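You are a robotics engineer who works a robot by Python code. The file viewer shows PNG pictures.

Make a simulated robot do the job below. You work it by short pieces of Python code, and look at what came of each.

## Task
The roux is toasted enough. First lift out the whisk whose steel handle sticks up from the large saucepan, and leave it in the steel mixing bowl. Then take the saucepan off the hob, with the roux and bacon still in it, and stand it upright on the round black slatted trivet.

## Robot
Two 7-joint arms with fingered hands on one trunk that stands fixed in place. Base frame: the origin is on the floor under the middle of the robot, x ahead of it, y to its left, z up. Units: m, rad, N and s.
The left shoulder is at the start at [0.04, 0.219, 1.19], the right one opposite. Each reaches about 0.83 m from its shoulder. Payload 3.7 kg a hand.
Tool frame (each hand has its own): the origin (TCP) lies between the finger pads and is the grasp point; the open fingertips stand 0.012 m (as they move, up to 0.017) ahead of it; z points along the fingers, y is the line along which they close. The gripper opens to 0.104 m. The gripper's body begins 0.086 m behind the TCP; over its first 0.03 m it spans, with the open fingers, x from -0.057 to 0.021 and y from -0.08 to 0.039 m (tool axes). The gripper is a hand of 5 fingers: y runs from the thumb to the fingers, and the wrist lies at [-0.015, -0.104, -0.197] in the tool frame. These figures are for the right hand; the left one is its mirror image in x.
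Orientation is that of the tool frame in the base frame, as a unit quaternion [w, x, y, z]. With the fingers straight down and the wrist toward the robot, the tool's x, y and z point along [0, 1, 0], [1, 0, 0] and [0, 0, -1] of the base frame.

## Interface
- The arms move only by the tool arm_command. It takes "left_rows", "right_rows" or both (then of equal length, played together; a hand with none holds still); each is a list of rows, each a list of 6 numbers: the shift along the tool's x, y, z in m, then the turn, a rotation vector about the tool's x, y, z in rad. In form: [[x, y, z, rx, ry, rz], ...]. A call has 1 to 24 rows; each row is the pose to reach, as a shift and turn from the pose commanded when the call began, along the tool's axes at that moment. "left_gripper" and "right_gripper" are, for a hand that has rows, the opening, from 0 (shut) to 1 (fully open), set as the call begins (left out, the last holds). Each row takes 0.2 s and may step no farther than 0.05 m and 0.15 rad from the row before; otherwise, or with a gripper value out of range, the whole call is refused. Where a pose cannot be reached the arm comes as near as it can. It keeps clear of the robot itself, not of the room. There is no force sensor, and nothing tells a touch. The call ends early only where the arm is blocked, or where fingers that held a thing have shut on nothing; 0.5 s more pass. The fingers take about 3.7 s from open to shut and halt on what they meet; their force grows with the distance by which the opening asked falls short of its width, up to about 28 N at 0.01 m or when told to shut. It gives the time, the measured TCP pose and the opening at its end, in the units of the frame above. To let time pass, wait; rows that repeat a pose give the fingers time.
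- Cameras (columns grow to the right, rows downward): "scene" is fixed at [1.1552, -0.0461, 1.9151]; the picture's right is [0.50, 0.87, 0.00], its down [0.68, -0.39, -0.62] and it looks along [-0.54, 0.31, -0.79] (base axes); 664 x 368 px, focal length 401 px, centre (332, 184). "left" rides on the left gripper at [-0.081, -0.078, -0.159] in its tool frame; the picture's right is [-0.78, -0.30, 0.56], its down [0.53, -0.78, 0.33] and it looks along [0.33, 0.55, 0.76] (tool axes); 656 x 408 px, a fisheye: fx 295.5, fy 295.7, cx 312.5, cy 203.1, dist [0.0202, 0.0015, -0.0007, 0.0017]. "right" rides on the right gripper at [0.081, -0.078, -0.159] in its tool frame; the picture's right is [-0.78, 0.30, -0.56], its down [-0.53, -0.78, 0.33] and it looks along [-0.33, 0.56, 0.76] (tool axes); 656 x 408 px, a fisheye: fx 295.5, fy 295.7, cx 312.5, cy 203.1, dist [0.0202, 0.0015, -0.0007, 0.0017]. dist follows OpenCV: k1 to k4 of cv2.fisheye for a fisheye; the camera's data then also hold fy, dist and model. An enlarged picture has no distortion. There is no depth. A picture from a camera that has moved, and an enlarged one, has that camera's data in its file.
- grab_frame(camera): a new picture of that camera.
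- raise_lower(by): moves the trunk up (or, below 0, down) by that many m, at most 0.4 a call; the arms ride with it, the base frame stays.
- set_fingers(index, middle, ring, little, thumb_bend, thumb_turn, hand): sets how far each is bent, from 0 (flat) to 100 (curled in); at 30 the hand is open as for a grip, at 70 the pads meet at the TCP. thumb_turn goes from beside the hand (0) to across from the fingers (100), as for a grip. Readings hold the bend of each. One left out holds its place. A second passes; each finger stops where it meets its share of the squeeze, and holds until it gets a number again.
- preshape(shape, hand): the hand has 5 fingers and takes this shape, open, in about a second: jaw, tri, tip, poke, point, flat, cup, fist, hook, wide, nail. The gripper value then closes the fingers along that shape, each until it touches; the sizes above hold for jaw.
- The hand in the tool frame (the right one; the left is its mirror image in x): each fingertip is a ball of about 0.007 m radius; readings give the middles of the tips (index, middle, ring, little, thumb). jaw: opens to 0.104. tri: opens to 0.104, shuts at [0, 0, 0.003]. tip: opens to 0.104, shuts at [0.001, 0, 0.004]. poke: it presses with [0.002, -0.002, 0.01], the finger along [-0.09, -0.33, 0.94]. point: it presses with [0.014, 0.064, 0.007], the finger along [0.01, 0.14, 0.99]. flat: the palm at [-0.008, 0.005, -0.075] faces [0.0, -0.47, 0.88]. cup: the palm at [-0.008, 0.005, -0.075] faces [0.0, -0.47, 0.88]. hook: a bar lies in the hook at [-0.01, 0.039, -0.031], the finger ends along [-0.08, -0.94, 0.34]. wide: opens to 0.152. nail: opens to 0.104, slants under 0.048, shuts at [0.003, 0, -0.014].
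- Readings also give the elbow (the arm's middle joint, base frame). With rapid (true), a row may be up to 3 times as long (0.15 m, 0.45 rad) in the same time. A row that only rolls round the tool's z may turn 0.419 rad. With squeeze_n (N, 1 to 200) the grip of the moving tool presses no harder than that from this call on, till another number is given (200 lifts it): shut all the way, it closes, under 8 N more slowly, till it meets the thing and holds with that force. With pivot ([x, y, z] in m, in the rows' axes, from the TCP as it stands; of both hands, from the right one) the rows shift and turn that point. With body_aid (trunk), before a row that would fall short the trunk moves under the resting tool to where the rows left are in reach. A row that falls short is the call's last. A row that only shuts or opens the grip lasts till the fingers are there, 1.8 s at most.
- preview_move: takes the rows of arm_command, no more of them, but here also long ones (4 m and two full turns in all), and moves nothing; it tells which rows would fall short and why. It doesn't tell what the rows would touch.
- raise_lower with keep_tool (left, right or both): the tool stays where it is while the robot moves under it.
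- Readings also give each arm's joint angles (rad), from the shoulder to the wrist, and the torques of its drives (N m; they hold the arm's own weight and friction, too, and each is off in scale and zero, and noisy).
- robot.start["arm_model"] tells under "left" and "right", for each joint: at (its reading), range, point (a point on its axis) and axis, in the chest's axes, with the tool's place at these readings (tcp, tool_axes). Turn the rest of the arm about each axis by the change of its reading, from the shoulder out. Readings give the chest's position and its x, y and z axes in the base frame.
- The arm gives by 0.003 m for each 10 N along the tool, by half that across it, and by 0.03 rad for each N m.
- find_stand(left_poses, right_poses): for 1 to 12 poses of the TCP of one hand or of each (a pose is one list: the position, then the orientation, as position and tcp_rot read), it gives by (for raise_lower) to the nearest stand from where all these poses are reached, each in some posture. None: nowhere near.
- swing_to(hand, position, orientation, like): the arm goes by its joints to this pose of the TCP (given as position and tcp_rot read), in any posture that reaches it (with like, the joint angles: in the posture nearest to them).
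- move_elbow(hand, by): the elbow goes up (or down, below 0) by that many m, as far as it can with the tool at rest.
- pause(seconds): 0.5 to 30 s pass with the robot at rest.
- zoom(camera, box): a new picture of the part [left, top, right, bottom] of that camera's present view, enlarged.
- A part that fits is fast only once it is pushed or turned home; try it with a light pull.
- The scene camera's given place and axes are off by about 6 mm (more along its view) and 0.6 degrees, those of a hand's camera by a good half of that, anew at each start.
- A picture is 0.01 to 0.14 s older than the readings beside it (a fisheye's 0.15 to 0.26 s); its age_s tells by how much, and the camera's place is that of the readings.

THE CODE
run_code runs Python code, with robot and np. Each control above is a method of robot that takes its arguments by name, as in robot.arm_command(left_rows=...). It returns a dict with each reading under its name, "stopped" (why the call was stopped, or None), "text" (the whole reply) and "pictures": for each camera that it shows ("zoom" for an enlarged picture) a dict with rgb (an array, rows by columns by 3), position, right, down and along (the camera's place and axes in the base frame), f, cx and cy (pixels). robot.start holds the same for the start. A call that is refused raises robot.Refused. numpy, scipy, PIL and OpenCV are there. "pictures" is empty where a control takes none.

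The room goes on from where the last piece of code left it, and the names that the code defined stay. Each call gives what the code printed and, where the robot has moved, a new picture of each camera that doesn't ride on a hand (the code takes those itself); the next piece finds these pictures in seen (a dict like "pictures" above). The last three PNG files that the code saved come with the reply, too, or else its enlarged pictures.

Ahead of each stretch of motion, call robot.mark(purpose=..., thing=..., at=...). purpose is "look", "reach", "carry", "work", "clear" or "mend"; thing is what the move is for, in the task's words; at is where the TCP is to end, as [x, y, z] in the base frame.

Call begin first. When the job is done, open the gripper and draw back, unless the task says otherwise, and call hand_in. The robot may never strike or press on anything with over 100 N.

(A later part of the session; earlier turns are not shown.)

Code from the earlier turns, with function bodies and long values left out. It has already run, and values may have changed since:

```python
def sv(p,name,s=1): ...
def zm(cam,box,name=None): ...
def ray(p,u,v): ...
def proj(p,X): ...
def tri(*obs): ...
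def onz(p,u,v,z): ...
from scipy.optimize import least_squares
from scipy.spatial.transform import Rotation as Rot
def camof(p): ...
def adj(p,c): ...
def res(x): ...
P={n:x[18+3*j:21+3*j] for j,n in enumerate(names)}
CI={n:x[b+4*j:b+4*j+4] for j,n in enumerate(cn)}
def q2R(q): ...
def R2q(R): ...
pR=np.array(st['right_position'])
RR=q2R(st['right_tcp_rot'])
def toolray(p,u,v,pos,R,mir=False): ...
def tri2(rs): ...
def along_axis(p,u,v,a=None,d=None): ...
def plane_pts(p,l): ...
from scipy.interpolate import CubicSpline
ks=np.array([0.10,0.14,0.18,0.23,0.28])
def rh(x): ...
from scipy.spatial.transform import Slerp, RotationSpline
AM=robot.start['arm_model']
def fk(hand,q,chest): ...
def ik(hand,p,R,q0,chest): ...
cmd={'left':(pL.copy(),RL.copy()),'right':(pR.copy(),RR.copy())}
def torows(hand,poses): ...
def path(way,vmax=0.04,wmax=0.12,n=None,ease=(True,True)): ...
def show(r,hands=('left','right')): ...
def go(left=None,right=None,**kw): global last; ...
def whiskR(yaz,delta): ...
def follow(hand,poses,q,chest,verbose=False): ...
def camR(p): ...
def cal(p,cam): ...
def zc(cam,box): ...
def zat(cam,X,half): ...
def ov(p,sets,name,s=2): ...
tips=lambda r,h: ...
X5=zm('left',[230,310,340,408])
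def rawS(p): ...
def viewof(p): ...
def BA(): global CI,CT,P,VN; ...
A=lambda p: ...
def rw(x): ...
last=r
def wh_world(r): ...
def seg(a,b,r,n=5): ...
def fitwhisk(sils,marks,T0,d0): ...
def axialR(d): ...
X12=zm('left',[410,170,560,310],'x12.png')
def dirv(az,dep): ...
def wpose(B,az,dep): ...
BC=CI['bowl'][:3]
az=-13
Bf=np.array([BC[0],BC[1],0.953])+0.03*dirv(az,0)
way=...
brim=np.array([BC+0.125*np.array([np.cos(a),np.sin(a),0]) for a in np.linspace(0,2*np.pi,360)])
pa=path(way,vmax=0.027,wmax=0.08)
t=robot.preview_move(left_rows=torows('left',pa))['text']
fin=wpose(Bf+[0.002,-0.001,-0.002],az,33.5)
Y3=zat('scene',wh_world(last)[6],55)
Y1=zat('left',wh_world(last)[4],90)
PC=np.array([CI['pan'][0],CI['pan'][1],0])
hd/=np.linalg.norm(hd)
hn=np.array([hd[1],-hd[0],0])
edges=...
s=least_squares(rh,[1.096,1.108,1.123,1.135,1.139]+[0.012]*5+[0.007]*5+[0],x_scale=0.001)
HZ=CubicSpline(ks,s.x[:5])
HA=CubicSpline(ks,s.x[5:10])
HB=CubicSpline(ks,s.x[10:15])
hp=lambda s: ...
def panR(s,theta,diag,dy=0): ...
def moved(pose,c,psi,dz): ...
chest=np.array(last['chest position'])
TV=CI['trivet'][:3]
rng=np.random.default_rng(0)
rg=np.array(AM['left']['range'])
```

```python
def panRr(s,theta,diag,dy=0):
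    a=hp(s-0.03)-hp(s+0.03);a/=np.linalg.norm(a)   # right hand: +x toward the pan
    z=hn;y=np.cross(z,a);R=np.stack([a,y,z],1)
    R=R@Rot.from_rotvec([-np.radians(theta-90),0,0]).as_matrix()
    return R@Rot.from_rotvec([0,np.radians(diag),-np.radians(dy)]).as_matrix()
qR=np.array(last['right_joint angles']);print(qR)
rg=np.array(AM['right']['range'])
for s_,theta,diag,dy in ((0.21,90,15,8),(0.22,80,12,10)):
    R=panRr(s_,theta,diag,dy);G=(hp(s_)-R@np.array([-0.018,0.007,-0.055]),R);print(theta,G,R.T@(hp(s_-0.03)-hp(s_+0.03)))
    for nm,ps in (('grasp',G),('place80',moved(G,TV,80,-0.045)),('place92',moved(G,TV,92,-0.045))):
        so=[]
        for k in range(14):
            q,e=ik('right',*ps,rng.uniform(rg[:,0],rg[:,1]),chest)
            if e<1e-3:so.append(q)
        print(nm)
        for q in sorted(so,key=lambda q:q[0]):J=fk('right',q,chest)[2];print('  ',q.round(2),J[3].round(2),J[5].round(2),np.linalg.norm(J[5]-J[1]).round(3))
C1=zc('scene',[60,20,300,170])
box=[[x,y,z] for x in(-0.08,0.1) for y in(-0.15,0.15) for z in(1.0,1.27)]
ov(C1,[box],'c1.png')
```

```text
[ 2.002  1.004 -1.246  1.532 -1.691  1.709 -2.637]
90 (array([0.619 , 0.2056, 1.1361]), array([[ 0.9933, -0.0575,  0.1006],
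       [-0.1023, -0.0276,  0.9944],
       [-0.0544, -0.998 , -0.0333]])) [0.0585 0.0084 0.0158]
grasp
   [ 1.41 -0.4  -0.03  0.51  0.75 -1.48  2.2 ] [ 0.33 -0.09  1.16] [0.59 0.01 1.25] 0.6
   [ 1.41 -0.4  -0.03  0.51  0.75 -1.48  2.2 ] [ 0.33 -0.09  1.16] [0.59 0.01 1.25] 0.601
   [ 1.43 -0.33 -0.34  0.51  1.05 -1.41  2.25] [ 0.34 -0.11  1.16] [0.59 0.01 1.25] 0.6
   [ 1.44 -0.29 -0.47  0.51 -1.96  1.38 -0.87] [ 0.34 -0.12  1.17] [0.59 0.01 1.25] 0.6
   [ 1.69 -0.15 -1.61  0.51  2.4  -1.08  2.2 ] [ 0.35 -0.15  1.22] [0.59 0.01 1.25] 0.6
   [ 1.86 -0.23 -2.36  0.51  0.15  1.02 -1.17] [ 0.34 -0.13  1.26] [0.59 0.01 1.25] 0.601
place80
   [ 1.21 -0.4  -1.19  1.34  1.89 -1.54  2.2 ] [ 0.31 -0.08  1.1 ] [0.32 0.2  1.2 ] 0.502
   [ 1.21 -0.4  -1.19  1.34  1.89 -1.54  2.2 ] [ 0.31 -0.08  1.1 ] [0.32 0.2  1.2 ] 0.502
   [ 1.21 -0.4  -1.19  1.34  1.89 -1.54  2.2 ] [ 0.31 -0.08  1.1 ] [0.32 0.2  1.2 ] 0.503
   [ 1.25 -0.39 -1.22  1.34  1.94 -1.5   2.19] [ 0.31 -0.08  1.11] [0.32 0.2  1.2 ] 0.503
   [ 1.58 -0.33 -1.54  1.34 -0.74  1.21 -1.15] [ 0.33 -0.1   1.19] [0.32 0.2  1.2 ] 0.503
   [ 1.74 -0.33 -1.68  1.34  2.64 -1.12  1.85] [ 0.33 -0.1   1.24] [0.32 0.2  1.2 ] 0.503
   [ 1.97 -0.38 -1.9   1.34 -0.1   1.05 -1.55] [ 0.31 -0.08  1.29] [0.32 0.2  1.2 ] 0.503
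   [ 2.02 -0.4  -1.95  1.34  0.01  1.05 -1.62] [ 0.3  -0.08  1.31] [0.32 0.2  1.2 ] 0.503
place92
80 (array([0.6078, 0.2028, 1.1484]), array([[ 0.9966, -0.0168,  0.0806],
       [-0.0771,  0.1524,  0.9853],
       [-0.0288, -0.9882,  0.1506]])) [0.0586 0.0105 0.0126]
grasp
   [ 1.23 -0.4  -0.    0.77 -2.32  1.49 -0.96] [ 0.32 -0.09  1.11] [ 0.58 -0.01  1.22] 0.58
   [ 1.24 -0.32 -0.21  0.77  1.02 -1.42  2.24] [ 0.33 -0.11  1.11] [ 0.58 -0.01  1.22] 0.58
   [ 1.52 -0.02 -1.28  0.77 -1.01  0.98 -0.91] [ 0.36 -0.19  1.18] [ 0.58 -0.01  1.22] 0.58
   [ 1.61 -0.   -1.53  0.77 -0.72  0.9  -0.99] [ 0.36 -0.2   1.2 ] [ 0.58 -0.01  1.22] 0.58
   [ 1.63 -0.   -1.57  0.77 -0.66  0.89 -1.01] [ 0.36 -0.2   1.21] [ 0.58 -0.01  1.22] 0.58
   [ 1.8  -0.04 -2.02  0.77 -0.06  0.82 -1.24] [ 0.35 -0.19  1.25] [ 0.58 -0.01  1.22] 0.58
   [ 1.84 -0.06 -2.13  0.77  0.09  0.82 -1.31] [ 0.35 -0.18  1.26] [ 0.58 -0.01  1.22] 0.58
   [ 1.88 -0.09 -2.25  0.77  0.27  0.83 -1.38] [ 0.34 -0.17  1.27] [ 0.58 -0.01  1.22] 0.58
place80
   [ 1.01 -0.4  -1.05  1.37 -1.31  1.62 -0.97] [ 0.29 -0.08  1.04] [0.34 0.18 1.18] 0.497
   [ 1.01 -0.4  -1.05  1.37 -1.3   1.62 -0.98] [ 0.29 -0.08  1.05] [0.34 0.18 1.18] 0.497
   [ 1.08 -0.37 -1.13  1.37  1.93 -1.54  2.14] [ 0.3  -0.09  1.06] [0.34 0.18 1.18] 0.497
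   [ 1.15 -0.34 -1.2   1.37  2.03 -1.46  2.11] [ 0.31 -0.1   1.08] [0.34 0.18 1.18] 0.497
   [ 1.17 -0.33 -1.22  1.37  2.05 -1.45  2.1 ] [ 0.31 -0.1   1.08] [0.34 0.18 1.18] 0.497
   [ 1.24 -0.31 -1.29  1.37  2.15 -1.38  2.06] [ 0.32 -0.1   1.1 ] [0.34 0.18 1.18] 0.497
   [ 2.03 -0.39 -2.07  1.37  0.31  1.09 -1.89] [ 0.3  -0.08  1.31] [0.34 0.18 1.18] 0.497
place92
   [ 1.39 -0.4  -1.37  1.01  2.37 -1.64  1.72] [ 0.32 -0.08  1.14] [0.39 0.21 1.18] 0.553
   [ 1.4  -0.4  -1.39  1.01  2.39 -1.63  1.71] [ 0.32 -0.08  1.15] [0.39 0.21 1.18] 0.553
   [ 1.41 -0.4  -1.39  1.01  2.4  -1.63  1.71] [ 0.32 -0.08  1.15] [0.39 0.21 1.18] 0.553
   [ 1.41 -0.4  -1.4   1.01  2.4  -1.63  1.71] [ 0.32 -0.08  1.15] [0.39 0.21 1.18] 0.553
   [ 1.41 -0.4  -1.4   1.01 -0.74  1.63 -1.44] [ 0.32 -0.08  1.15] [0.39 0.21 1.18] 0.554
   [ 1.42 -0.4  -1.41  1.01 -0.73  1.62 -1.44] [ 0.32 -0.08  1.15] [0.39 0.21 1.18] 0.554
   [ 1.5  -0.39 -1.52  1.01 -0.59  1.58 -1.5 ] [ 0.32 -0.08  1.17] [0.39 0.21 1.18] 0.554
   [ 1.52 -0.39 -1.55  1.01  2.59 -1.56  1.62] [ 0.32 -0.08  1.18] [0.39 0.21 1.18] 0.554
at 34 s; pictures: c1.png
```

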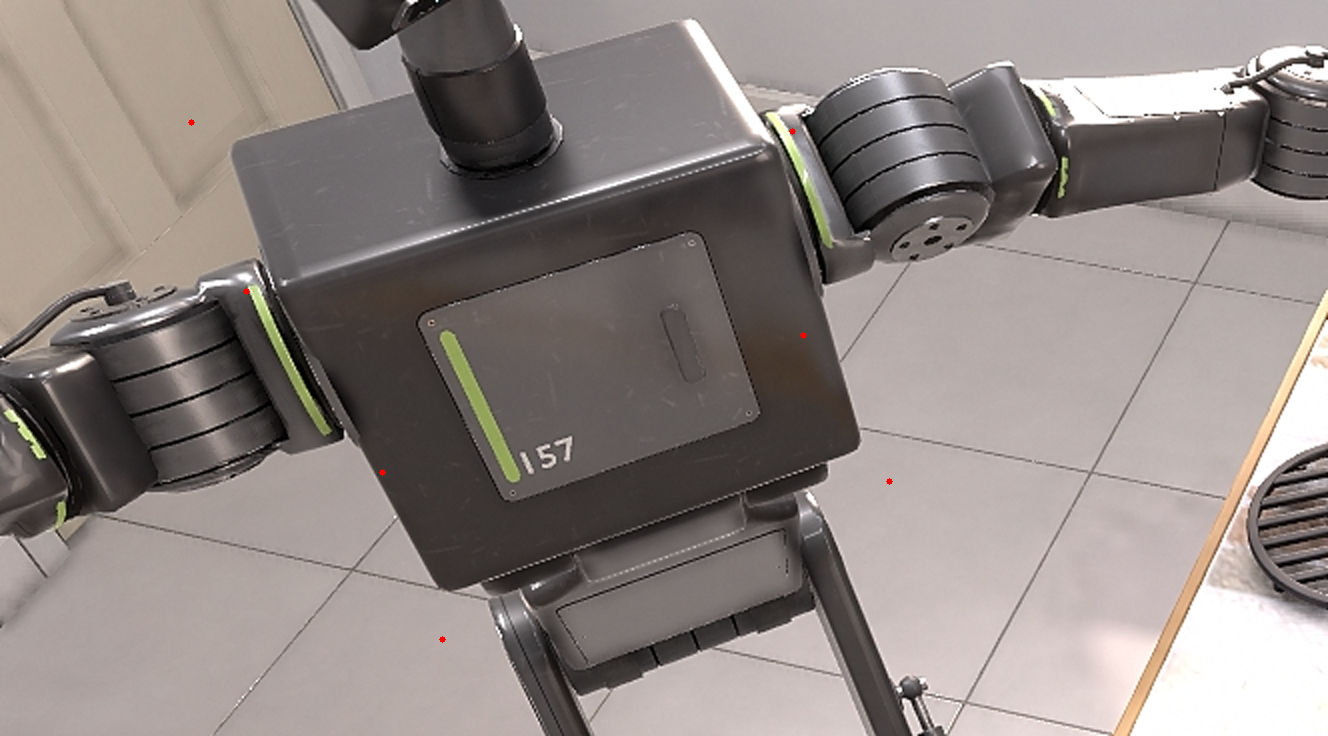

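```python
p0,R0_=cmd['left'];pk=np.array([0.36,0.615,1.22])
for dep in (75,65,55,45):
    pa=path([cmd['left'],(p0-0.03*R0_[:,2],R0_),(p0-0.065*R0_[:,2],R0_),(pk,axialR(dirv(-20,dep)))],vmax=0.028,wmax=0.11)
    t=robot.preview_move(left_rows=torows('left',pa))['text'];print(dep,len(pa),t[:200])
    if 'fall short' not in t:break
follow('left',pa[::2],np.array(last['left_joint angles']),np.array(last['chest position']),True)
if 'fall short' not in t:
    robot.mark(purpose='clear',thing='whisk',at=[float(v) for v in pk])
    go(left=pa)
    Y3=zat('scene',BC,55);ov(Y3,[],'y3.png')
    sv(robot.grab_frame(camera='left')['pictures']['left'],'l2.png',2)
```

```text
75 13 every row is in reach
left fingertips at the last pose, as now bent (base frame): [[0.385, 0.596, 1.224], [0.392, 0.613, 1.224], [0.349, 0.646, 1.274], [0.351, 0.658, 1.279], [0.332, 0.625, 1.209]]
[0.478 0.583 1.068] [ 2.55  1.9  -2.53  1.37 -0.03  0.64  1.36] 0.0 elb [0.   0.52 1.1 ] wr [0.27 0.65 1.08]
[0.447 0.591 1.087] [ 2.37  1.95 -2.29  1.42 -0.13  0.68  1.47] 0.0 elb [-0.02  0.52  1.11] wr [0.23 0.66 1.1 ]
[0.411 0.6   1.114] [ 2.12  1.97 -1.96  1.46 -0.35  0.74  1.74] 0.0 elb [-0.05  0.52  1.13] wr [0.2  0.67 1.15]
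[0.388 0.607 1.143] [ 1.93  1.93 -1.64  1.44 -0.64  0.9   2.07] 0.0 elb [-0.05  0.52  1.16] wr [0.19 0.68 1.22]
[0.373 0.611 1.174] [ 1.86  1.84 -1.39  1.36 -0.91  1.16  2.31] 0.0 elb [-0.03  0.53  1.17] wr [0.2  0.68 1.29]
[0.364 0.614 1.205] [ 1.9   1.69 -1.22  1.24 -1.16  1.46  2.44] 0.0 elb [0.02 0.54 1.19] wr [0.21 0.68 1.36]
[0.36  0.615 1.22 ] [ 1.94  1.6  -1.15  1.16 -1.28  1.62  2.47] 0.0 elb [0.04 0.54 1.2 ] wr [0.22 0.68 1.38]
t 37.3 stopped None chest [0.002, 0.0013, 1.1883]
left [0.358, 0.6142, 1.2202] err [-0.002  -0.0008  0.0002] [-0.005  0.003 -0.003] w 0.0473 tri [52.0, 52.0, 95.0, 96.0, 52.0, 100.0]
  q [1.611, 1.613, -0.827, 1.161, -1.257, 1.618, 2.478] tau [3.84, -0.95, 5.61, 1.47, 0.53, -0.61, 0.01] elbow [0.0428, 0.5358, 1.2021]
  tips [[-0.009, 0.0296, 0.0034], [0.0093, 0.0306, 0.0045], [0.0254, -0.0079, -0.0554], [0.0367, -0.0081, -0.0626], [-0.0003, -0.0324, 0.0029]]
at 37 s; pictures: scene, y3.png, l2.png
```

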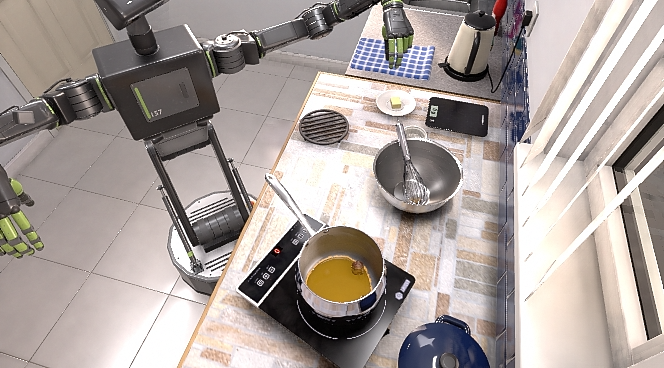

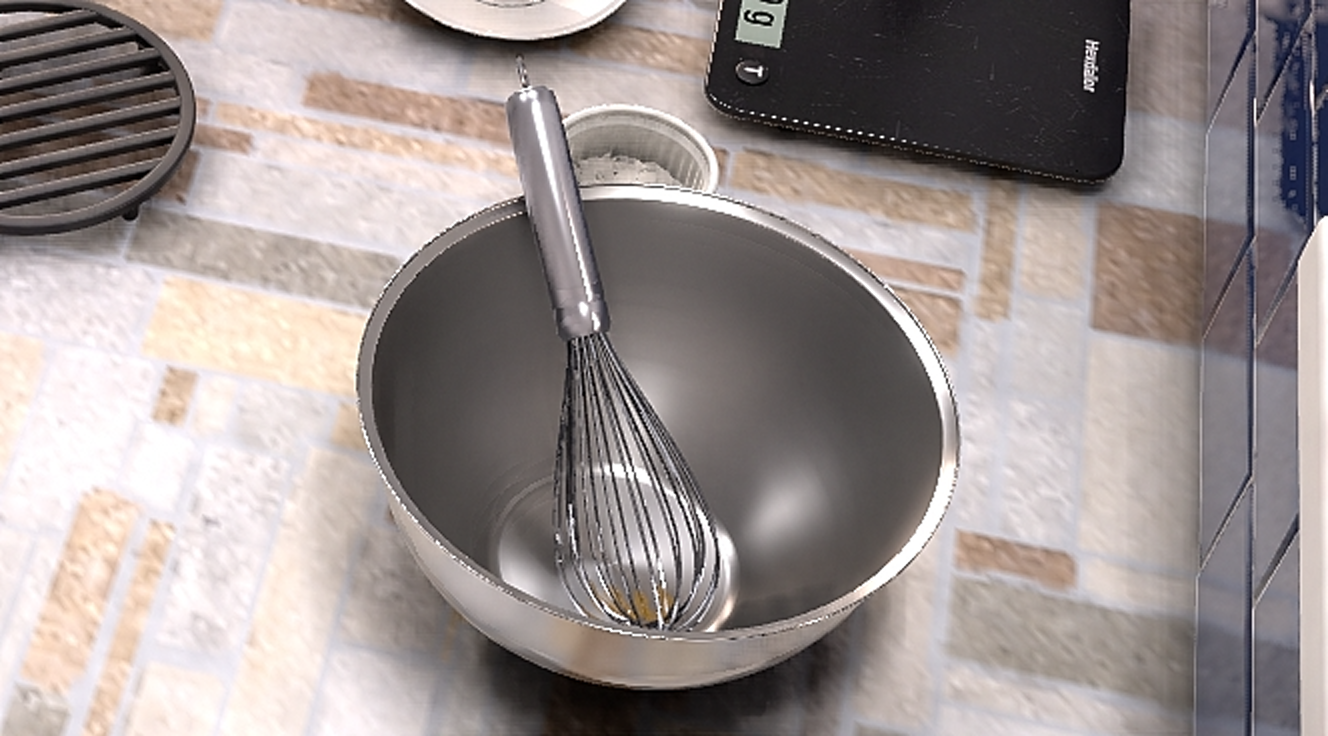

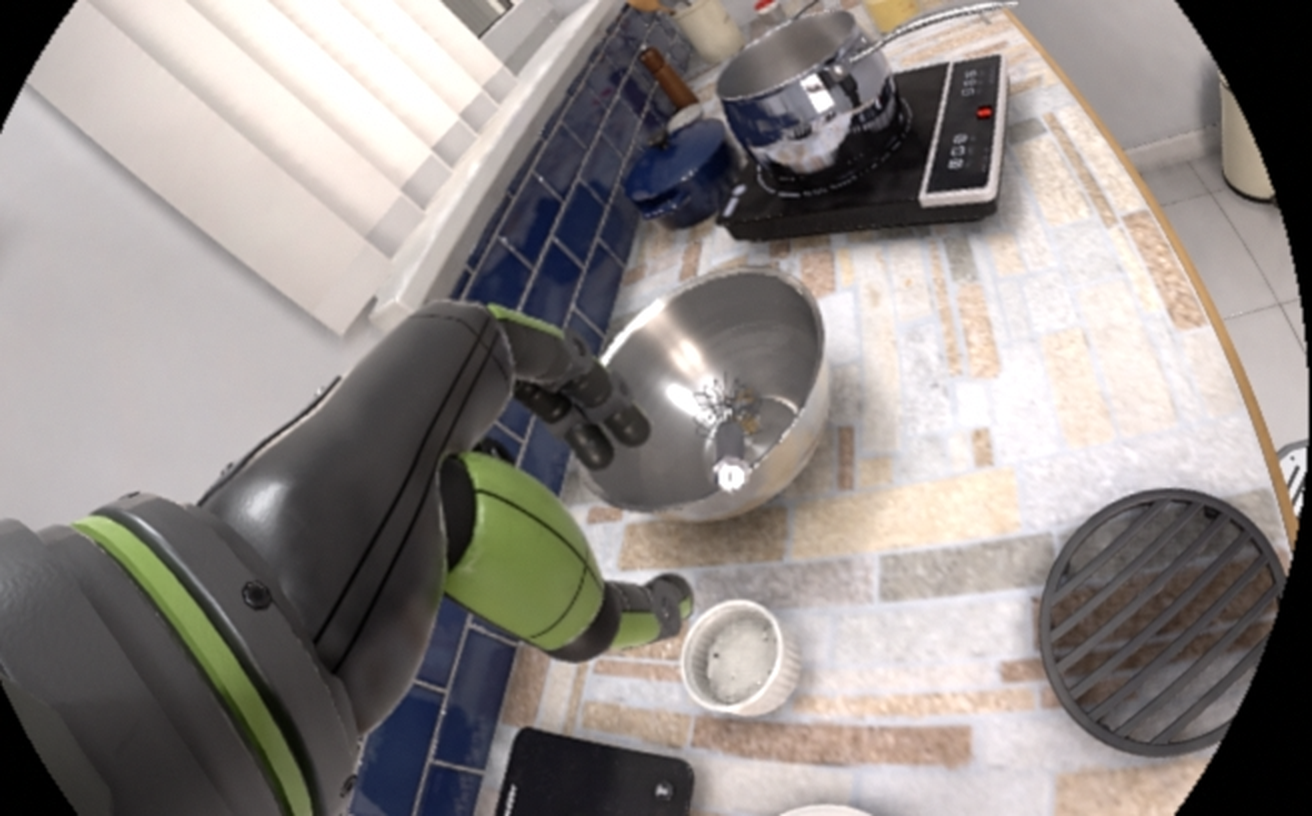

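```python
RP=panRr(0.21,82,13,8);GP=hp(0.21)-RP@np.array([-0.018,0.007,-0.055])
PRE=GP-0.11*RP[:,2]+np.array([0,0,0.01])
cmd['right']=(np.array(last['right_position']),q2R(last['right_tcp_rot']));print(cmd['right'][0]-pR)
cmd['right']=(pR.copy(),RR.copy())
sl=Slerp([0,1],Rot.from_matrix([RR,RP]))
pa=path([cmd['right'],(np.array([0.58,-0.06,1.165]),sl(0.75).as_matrix()),(PRE,RP)],vmax=0.04,wmax=0.13)
t=robot.preview_move(right_rows=torows('right',pa+[(GP,RP)]))['text'];print(len(pa),t)
follow('right',pa[::2]+[(GP,RP)],qR,chest,True)
if 'fall short' not in t:
    robot.mark(purpose='reach',thing='saucepan',at=[float(v) for v in GP])
    r=robot.preshape(shape='hook',hand='right');show(r,['right'])
    go(right=pa)
    Y3=zat('scene',PRE-0.03*RP[:,2],42);ov(Y3,[tips(last,'right')],'y3.png')
    Y2=zc('left',[430,0,520,30]);ov(Y2,[tips(last,'right')],'y2.png',1.3)
    R3=robot.grab_frame(camera='right')['pictures']['right'];sv(R3,'r2.png',2)
```

```text
[0.0001 0.0009 0.0008]
21 every row is in reach
right fingertips at the last pose, as now bent (base frame): [[0.622, 0.213, 1.088], [0.605, 0.216, 1.088], [0.587, 0.213, 1.089], [0.571, 0.195, 1.091], [0.624, 0.199, 1.204]]
[ 0.501 -0.334  1.261] [ 2.    0.99 -1.25  1.51 -1.68  1.72 -2.61] 0.0 elb [ 0.21 -0.47  1.27] wr [ 0.4  -0.35  1.46]
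[ 0.51  -0.311  1.249] [ 1.97  0.92 -1.26  1.43 -1.64  1.75 -2.47] 0.0 elb [ 0.23 -0.46  1.28] wr [ 0.43 -0.34  1.46]
[ 0.521 -0.28   1.234] [ 1.93  0.83 -1.27  1.31 -1.57  1.79 -2.29] 0.0 elb [ 0.25 -0.44  1.28] wr [ 0.46 -0.33  1.44]
[ 0.533 -0.247  1.219] [ 1.89  0.75 -1.27  1.2  -1.49  1.8  -2.11] 0.0 elb [ 0.27 -0.42  1.27] wr [ 0.5  -0.32  1.43]
[ 0.544 -0.21   1.204] [ 1.83  0.68 -1.26  1.12 -1.4   1.79 -1.93] 0.0 elb [ 0.29 -0.4   1.26] wr [ 0.53 -0.31  1.4 ]
[ 0.555 -0.168  1.191] [ 1.77  0.62 -1.24  1.05 -1.31  1.75 -1.73] 0.0 elb [ 0.3  -0.39  1.25] wr [ 0.55 -0.29  1.38]
[ 0.567 -0.12   1.178] [ 1.7   0.56 -1.22  1.02 -1.22  1.67 -1.53] 0.0 elb [ 0.32 -0.37  1.23] wr [ 0.57 -0.27  1.35]
[ 0.579 -0.064  1.166] [ 1.62  0.49 -1.2   1.01 -1.15  1.56 -1.31] 0.0 elb [ 0.33 -0.35  1.21] wr [ 0.58 -0.23  1.31]
[ 0.591 -0.001  1.155] [ 1.55  0.4  -1.18  1.02 -1.1   1.4  -1.1 ] 0.0 elb [ 0.34 -0.33  1.19] wr [ 0.58 -0.19  1.28]
[0.603 0.064 1.146] [ 1.49  0.3  -1.18  1.01 -1.08  1.22 -0.92] 0.0 elb [ 0.35 -0.29  1.17] wr [ 0.58 -0.14  1.24]
[0.608 0.096 1.142] [ 1.46  0.24 -1.18  0.99 -1.08  1.13 -0.84] 0.0 elb [ 0.35 -0.28  1.16] wr [ 0.58 -0.11  1.23]
[0.619 0.205 1.143] [ 1.53 -0.12 -1.19  0.58 -1.09  1.11 -0.92] 0.0 elb [ 0.35 -0.16  1.18] wr [ 0.59 -0.    1.23]
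t 38.9 stopped None chest [0.002, 0.0013, 1.1883]
right [0.4998, -0.3373, 1.2643] err [0.     0.0009 0.0009] [0. 0. 0.] w 0.0401 hook [58.0, 52.0, 55.0, 62.0, 78.0, 16.0]
  q [2.004, 1.002, -1.246, 1.531, -1.691, 1.71, -2.639] tau [12.53, -3.29, 5.34, -0.2, -0.67, -0.76, -0.11] elbow [0.2063, -0.4783, 1.2727]
  tips [[0.0081, 0.0338, -0.0163], [-0.0095, 0.0379, -0.0104], [-0.0277, 0.0339, -0.0139], [-0.0474, 0.0253, -0.0265], [0.0477, 0.0499, -0.0428]]
t 44.2 stopped None chest [0.0021, 0.003, 1.1901]
right [0.6081, 0.0948, 1.1426] err [-0.0003 -0.001   0.0011] [-0.003 -0.004  0.003] w 0.0401 hook [59.0, 53.0, 58.0, 67.0, 75.0, 13.0]
  q [1.456, 0.258, -1.168, 1.016, -1.086, 1.129, -0.826] tau [19.97, 0.53, 5.98, 1.76, 0.58, -0.51, -0.11] elbow [0.3525, -0.2814, 1.1637]
  tips [[0.0071, 0.0336, -0.017], [-0.0098, 0.0368, -0.01], [-0.0276, 0.0316, -0.0149], [-0.0469, 0.0214, -0.0299], [0.0497, 0.0489, -0.0418]]
at 44 s; pictures: scene, y3.png, y2.png, r2.png
```

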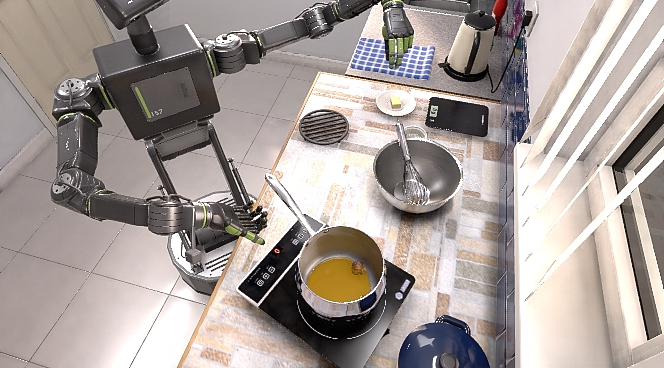

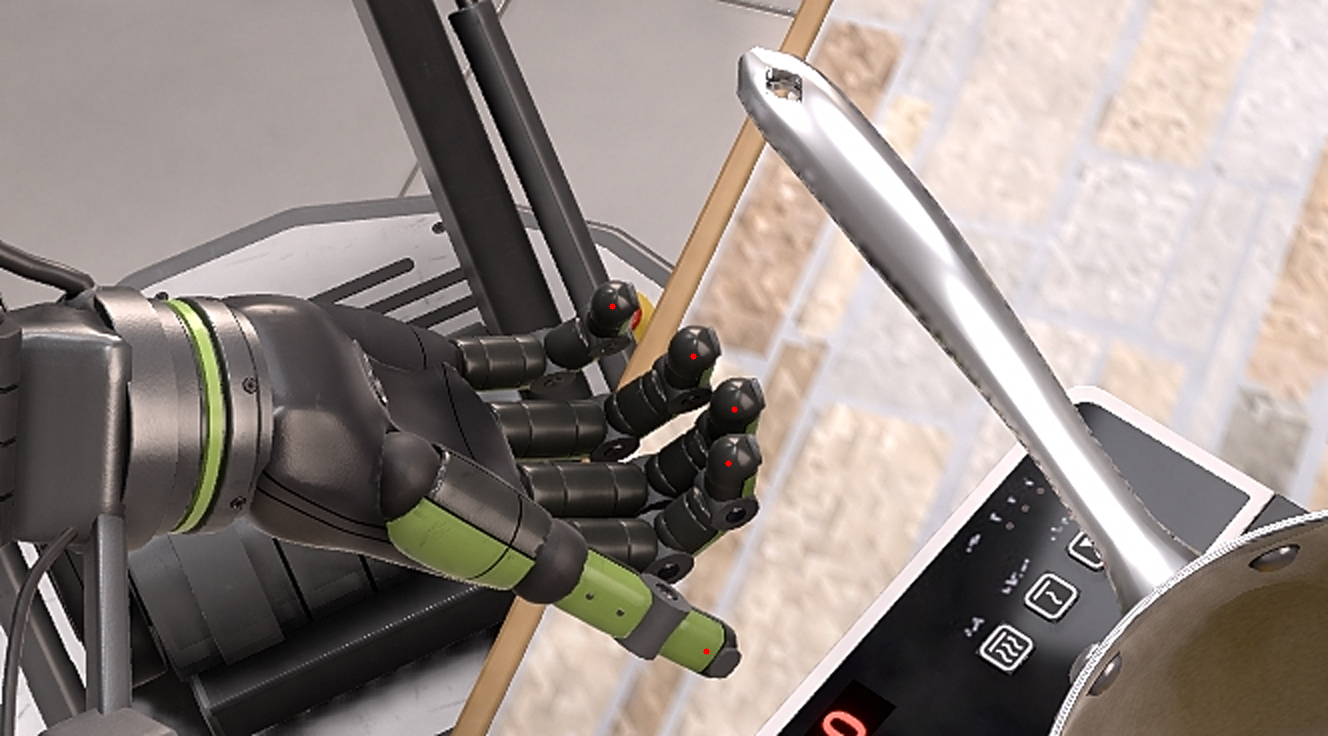

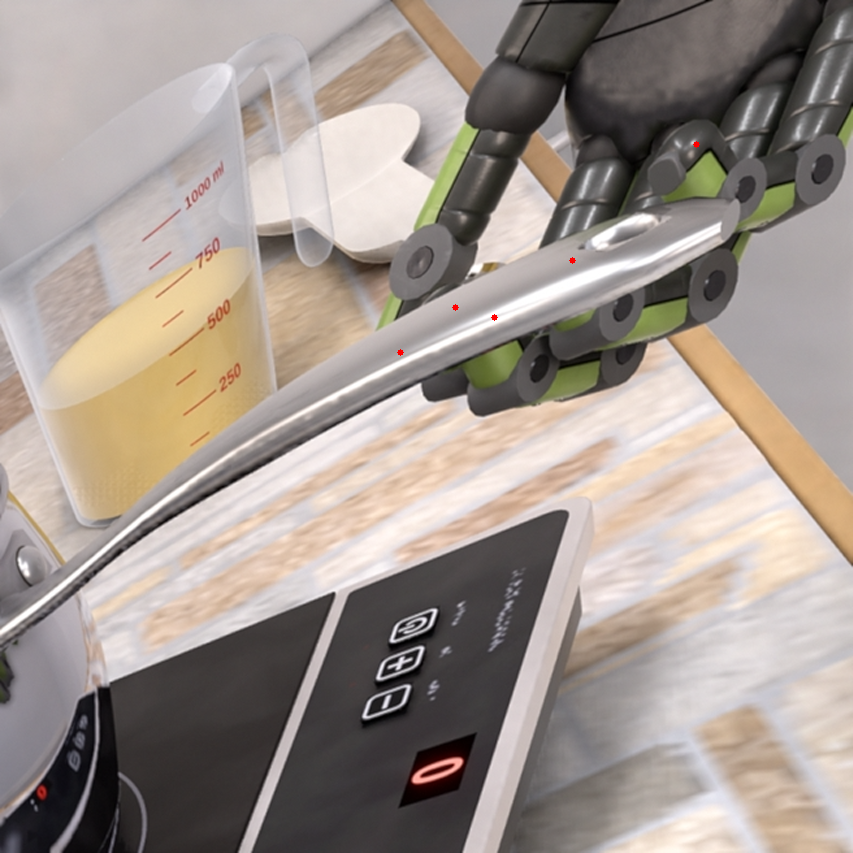

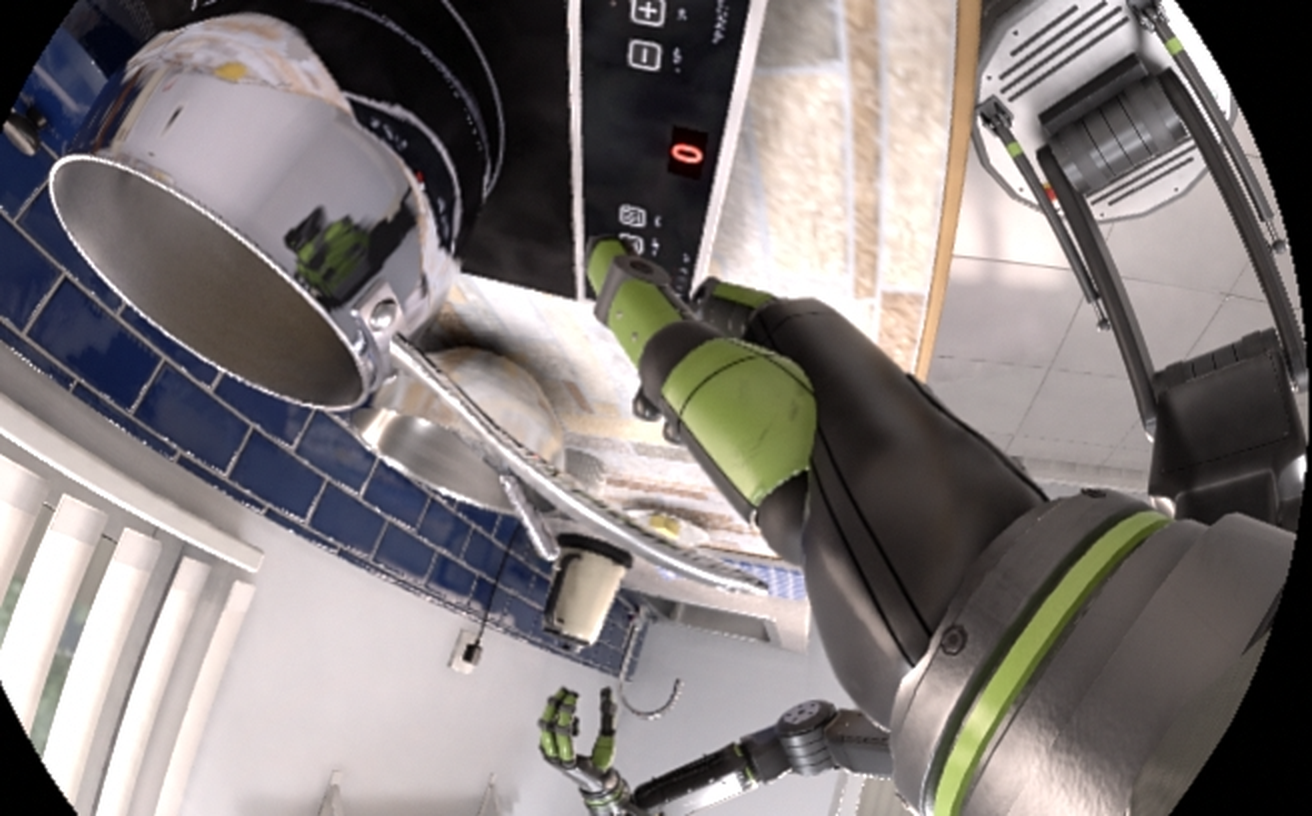

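```python
pr=np.array(last['right_position']);Rr=q2R(last['right_tcp_rot'])
W=lambda v:(Rr@np.atleast_2d(v).T).T+pr
Y3=zat('scene',W([-0.01,0.02,-0.06])[0],26);ov(Y3,[tips(last,'right'),W([-0.008,0.005,-0.075])],'y3.png')
Y2=zc('left',[470,0,560,12]);ov(Y2,[tips(last,'right'),W([-0.008,0.005,-0.075])],'y2.png',1.5)
Y1=zc('right',[270,100,450,300]);ov(Y1,[tips(last,'right'),W([-0.008,0.005,-0.075]),[hp(s) for s in np.arange(0.11,0.3,0.02)]],'y1.png',1.5)
```

```text
at 44 s; pictures: y3.png, y2.png, y1.png
```

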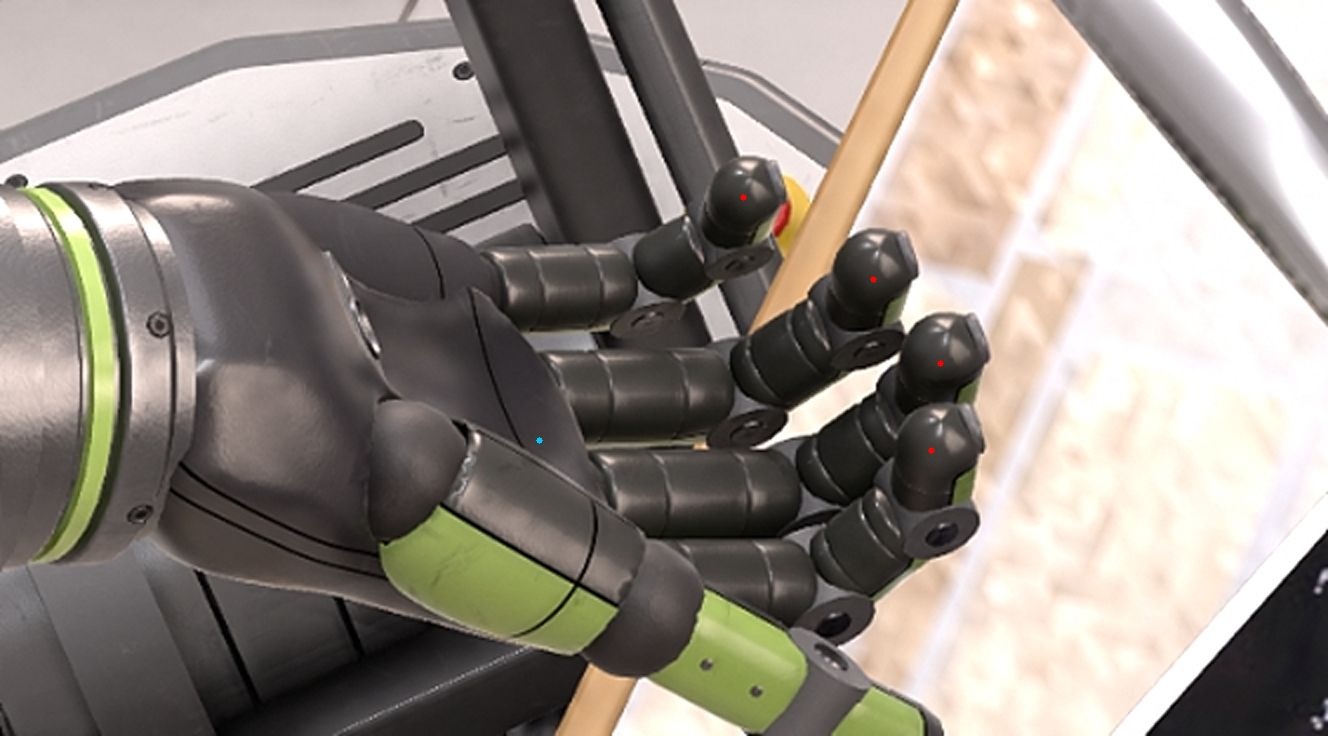

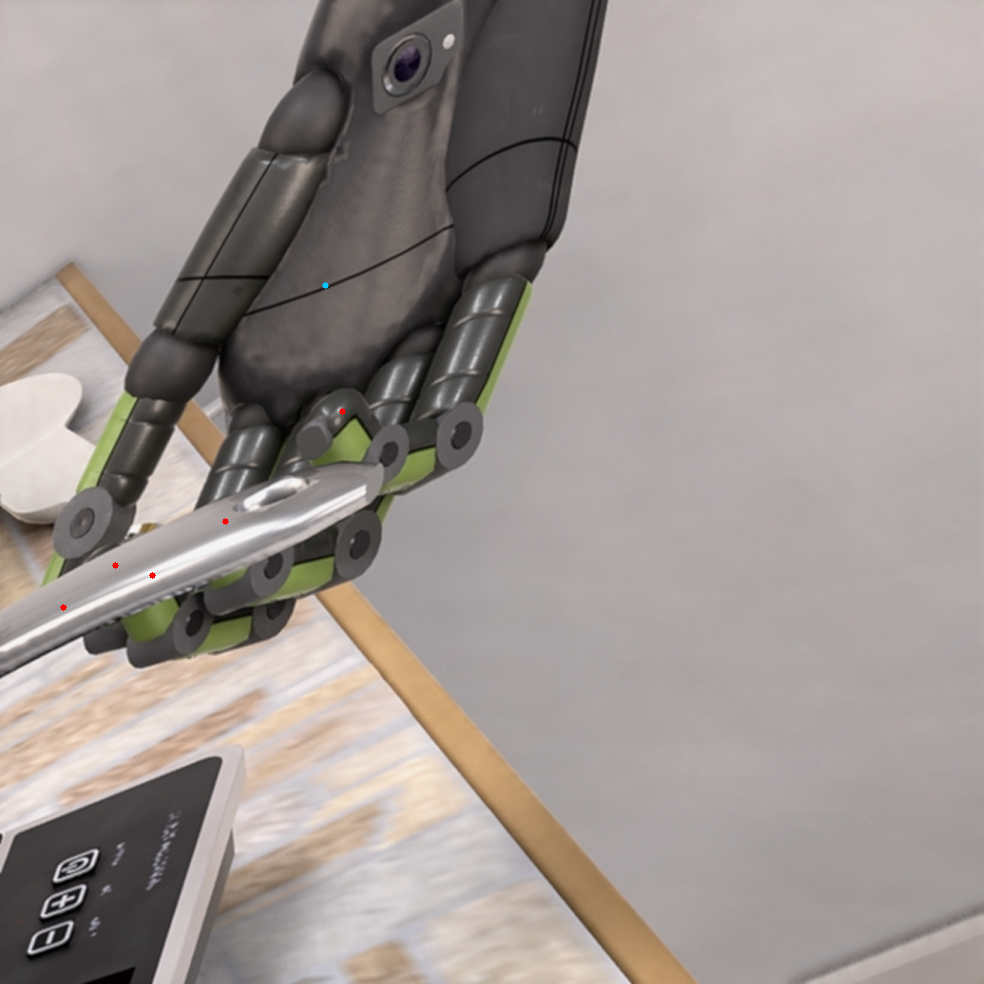

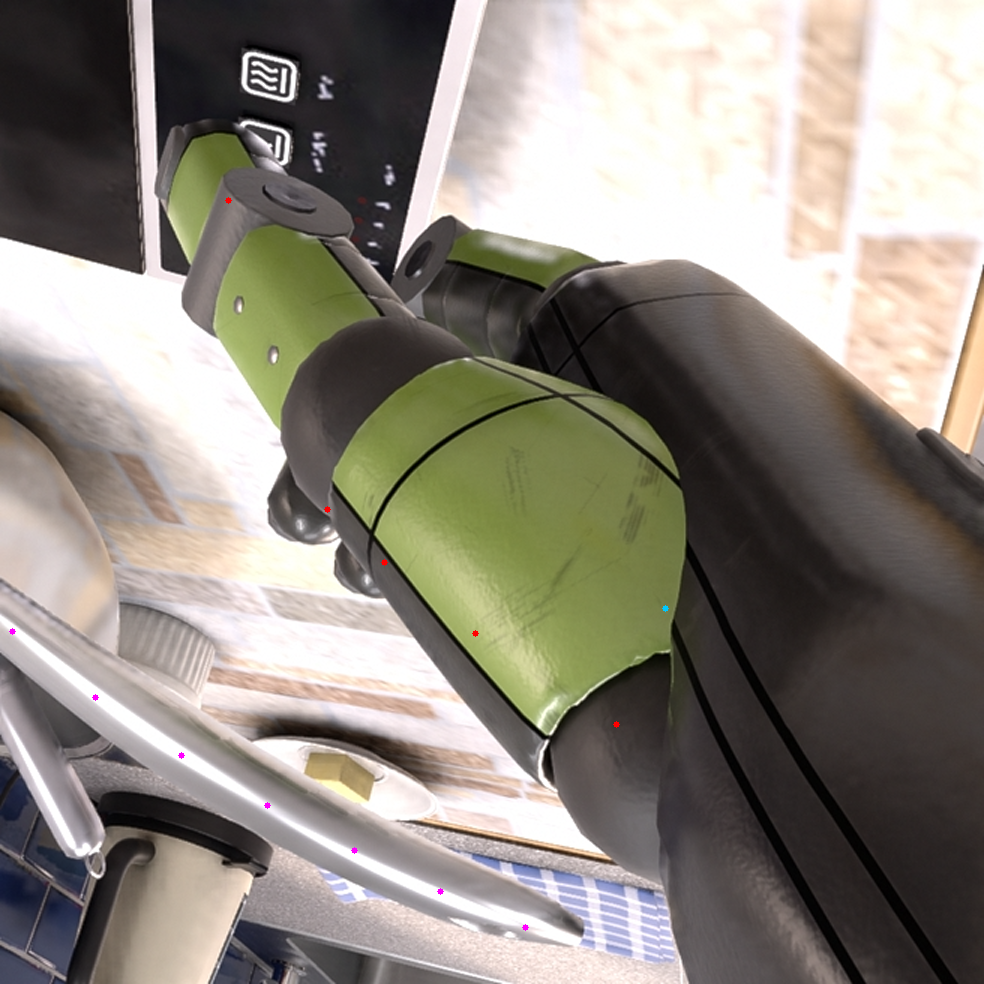

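```python
def tt(name,s=None,l=None,r=None):
    o=[]
    if s:o.append((Y3,s[0]/2,s[1]/2))
    if l:o.append((Y2,l[0]/1.5,l[1]/1.5))
    if r:o.append((Y1,r[0]/1.5,r[1]/1.5))
    X,e=tri(*o);print(name,Rr.T@(X-pr),e)
tt('thumb mcp',(643,607),(170,362),(385,420))
tt('thumb base',(425,465),(305,125),(650,760))
tt('thumb line/pad',(596,503),(208,278))
tt('palm line end',(470,288),(453,226))
tt('palm cam',(352,305),(406,62))
tt('little line outer',(413,227),(565,140))
tt('little line inner',(443,297),(470,170))
tt('little mcp',(480,285),(503,268))
tt('little pip',(640,280),(443,436))
tt('little dip',(735,225),(372,450))
tt('ring mcp',(530,398),(415,340))
tt('ring pip',(742,383),(340,544))
tt('ring dip',(860,305),(252,568))
tt('mid pip',(815,485),(253,610))
tt('mid dip',(930,400),(172,622))
tt('idx pip disc',(840,622),None,(422,258))
def onx(name,p,sc,u,v,x):
    o,d=ray(p,u/sc,v/sc);o=Rr.T@(o-pr);d=Rr.T@d;print(name,o+d*(x-o[0])/d[0])
onx('little pip',Y2,1.5,460,431,-0.058);onx('little dip',Y2,1.5,389,452,-0.056);onx('ring pip',Y2,1.5,358,544,-0.038);onx('ring dip',Y2,1.5,270,569,-0.036);onx('mid pip',Y2,1.5,272,610,-0.018);onx('mid dip',Y2,1.5,191,622,-0.018)
for nm,p in(('scene',Y3),('left',Y2)):print(nm,Rr.T@(pr-p['position'])/np.linalg.norm(pr-p['position']))
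for s_ in np.arange(0.13,0.3,0.02):print(round(s_,2),RP.T@(hp(s_)-GP))
```

```text
thumb mcp [ 0.0306  0.0054 -0.0693] [0.0019, 0.001, 0.0022]
thumb base [ 0.0073 -0.027  -0.0906] [0.0007, 0.0008, 0.0011]
thumb line/pad [ 0.0168 -0.0109 -0.0684] [0.0004, 0.0004]
palm line end [-0.0395  0.0045 -0.0762] [0.0011, 0.0011]
palm cam [-0.021  -0.0309 -0.0902] [0.0028, 0.0028]
little line outer [-0.0558  0.0012 -0.0829] [0.0018, 0.0018]
little line inner [-0.0373 -0.0027 -0.0815] [0.001, 0.001]
little mcp [-0.0492  0.0185 -0.0764] [0.0001, 0.0001]
little pip [-0.0526  0.0424 -0.0525] [0.0002, 0.0002]
little dip [-0.0502  0.0336 -0.0335] [0.0003, 0.0003]
ring mcp [-0.0288  0.0259 -0.0758] [0.0001, 0.0001]
ring pip [-0.0333  0.0563 -0.0433] [0.0002, 0.0002]
ring dip [-0.0314  0.0456 -0.0184] [0.0008, 0.0008]
mid pip [-0.0127  0.0642 -0.0383] [0.0, 0.0]
mid dip [-0.0115  0.0511 -0.0136] [0.0006, 0.0006]
idx pip disc [ 0.0174  0.0623 -0.043 ] [0.0018, 0.0018]
little pip [-0.058   0.042  -0.0508]
little dip [-0.056   0.0346 -0.0317]
ring pip [-0.038   0.0577 -0.0435]
ring dip [-0.036   0.0474 -0.0176]
mid pip [-0.018   0.0657 -0.0384]
mid dip [-0.018   0.0523 -0.0117]
scene [-0.5056  0.8628  0.0033]
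left [ 0.6772  0.2005 -0.708 ]
0.13 [ 0.0616  0.0282 -0.0377]
0.15 [ 0.0416  0.0218 -0.0419]
0.17 [ 0.0216  0.0155 -0.0461]
0.19 [ 0.0017  0.0104 -0.0505]
0.21 [-0.018  0.007 -0.055]
0.23 [-0.0376  0.0049 -0.0597]
0.25 [-0.0571  0.0039 -0.0644]
0.27 [-0.0766  0.0037 -0.0693]
0.29 [-0.096   0.0041 -0.0742]
at 44 s; pictures: none, as the robot has not moved
```

```python
SG=0.208
RP=panRr(SG,85,16,6);GP=hp(SG)-RP@np.array([-0.018,0.006,-0.053])-np.array([0,-0.0005,0.001])
for s_ in np.arange(0.13,0.27,0.02):print(round(s_,2),RP.T@(hp(s_)-GP))
print('reach',np.linalg.norm(GP+RP@np.array([-0.015,-0.104,-0.197])-(np.array(last['chest position'])+[0.039,-0.2197,0])))
pa=path([cmd['right'],(GP+RP@np.array([0,0.016,-0.06]),RP),(GP+RP@np.array([0,0.014,-0.014]),RP),(GP,RP)],vmax=0.016)
for p,R in pa:print((R.T@(hp(0.238)-p)).round(3),(R.T@(hp(0.155)-p)).round(3))
t=robot.preview_move(right_rows=torows('right',pa))['text'];print(t)
if 'fall short' not in t:
    go(right=pa)
    pr=np.array(last['right_position']);Rr=q2R(last['right_tcp_rot'])
    Y3=zat('scene',W([0.0,0.02,-0.06])[0],36);ov(Y3,[],'y3.png')
    Y2=zc('left',[430,0,520,30]);ov(Y2,[],'y2.png',1.4)
    Y1=zc('right',[250,90,450,300]);ov(Y1,[[hp(s) for s in np.arange(0.11,0.3,0.02)]],'y1.png',1.3)
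```

```text
0.13 [ 0.0592  0.0226 -0.0319]
0.15 [ 0.0393  0.017  -0.0374]
0.17 [ 0.0194  0.0116 -0.0429]
0.19 [-0.0004  0.0074 -0.0484]
0.21 [-0.02    0.0048 -0.054 ]
0.23 [-0.0394  0.0036 -0.0597]
0.25 [-0.0587  0.0034 -0.0654]
0.27 [-0.0779  0.0041 -0.0711]
reach 0.5961082131338807
[-0.045  0.012  0.044] [0.037 0.027 0.063]
[-0.045  0.007  0.037] [0.037 0.022 0.057]
[-0.046 -0.     0.026] [0.036 0.014 0.047]
[-0.047 -0.007  0.013] [0.035 0.006 0.035]
[-0.047 -0.012 -0.001] [0.034 0.    0.022]
[-0.047 -0.016 -0.015] [ 0.034 -0.003  0.008]
[-0.047 -0.016 -0.03 ] [ 0.034 -0.004 -0.007]
[-0.047 -0.013 -0.043] [ 0.034 -0.001 -0.02 ]
[-0.047 -0.006 -0.053] [ 0.034  0.006 -0.03 ]
[-0.047  0.    -0.059] [ 0.034  0.012 -0.036]
[-0.047  0.003 -0.062] [ 0.034  0.016 -0.039]
every row is in reach
right fingertips at the last pose, as now bent (base frame): [[0.626, 0.187, 1.104], [0.608, 0.196, 1.103], [0.591, 0.193, 1.111], [0.571, 0.18, 1.122], [0.662, 0.157, 1.083]]
t 46.9 stopped None chest [0.0025, 0.0036, 1.1897]
right [0.6242, 0.2035, 1.1386] err [0.0016 0.0003 0.0022] [-0.002 -0.005 -0.003] w 0.0401 hook [59.0, 53.0, 58.0, 67.0, 75.0, 13.0]
  q [1.59, -0.103, -1.346, 0.59, -0.981, 1.079, -0.845] tau [20.37, 0.83, 3.92, 1.68, 0.47, -0.5, -0.04] elbow [0.354, -0.1668, 1.2033]
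  tips [[0.0071, 0.0336, -0.017], [-0.0098, 0.0368, -0.01], [-0.0276, 0.0316, -0.0149], [-0.0469, 0.0214, -0.0299], [0.0497, 0.0489, -0.0418]]
at 47 s; pictures: scene, y3.png, y2.png, y1.png
```

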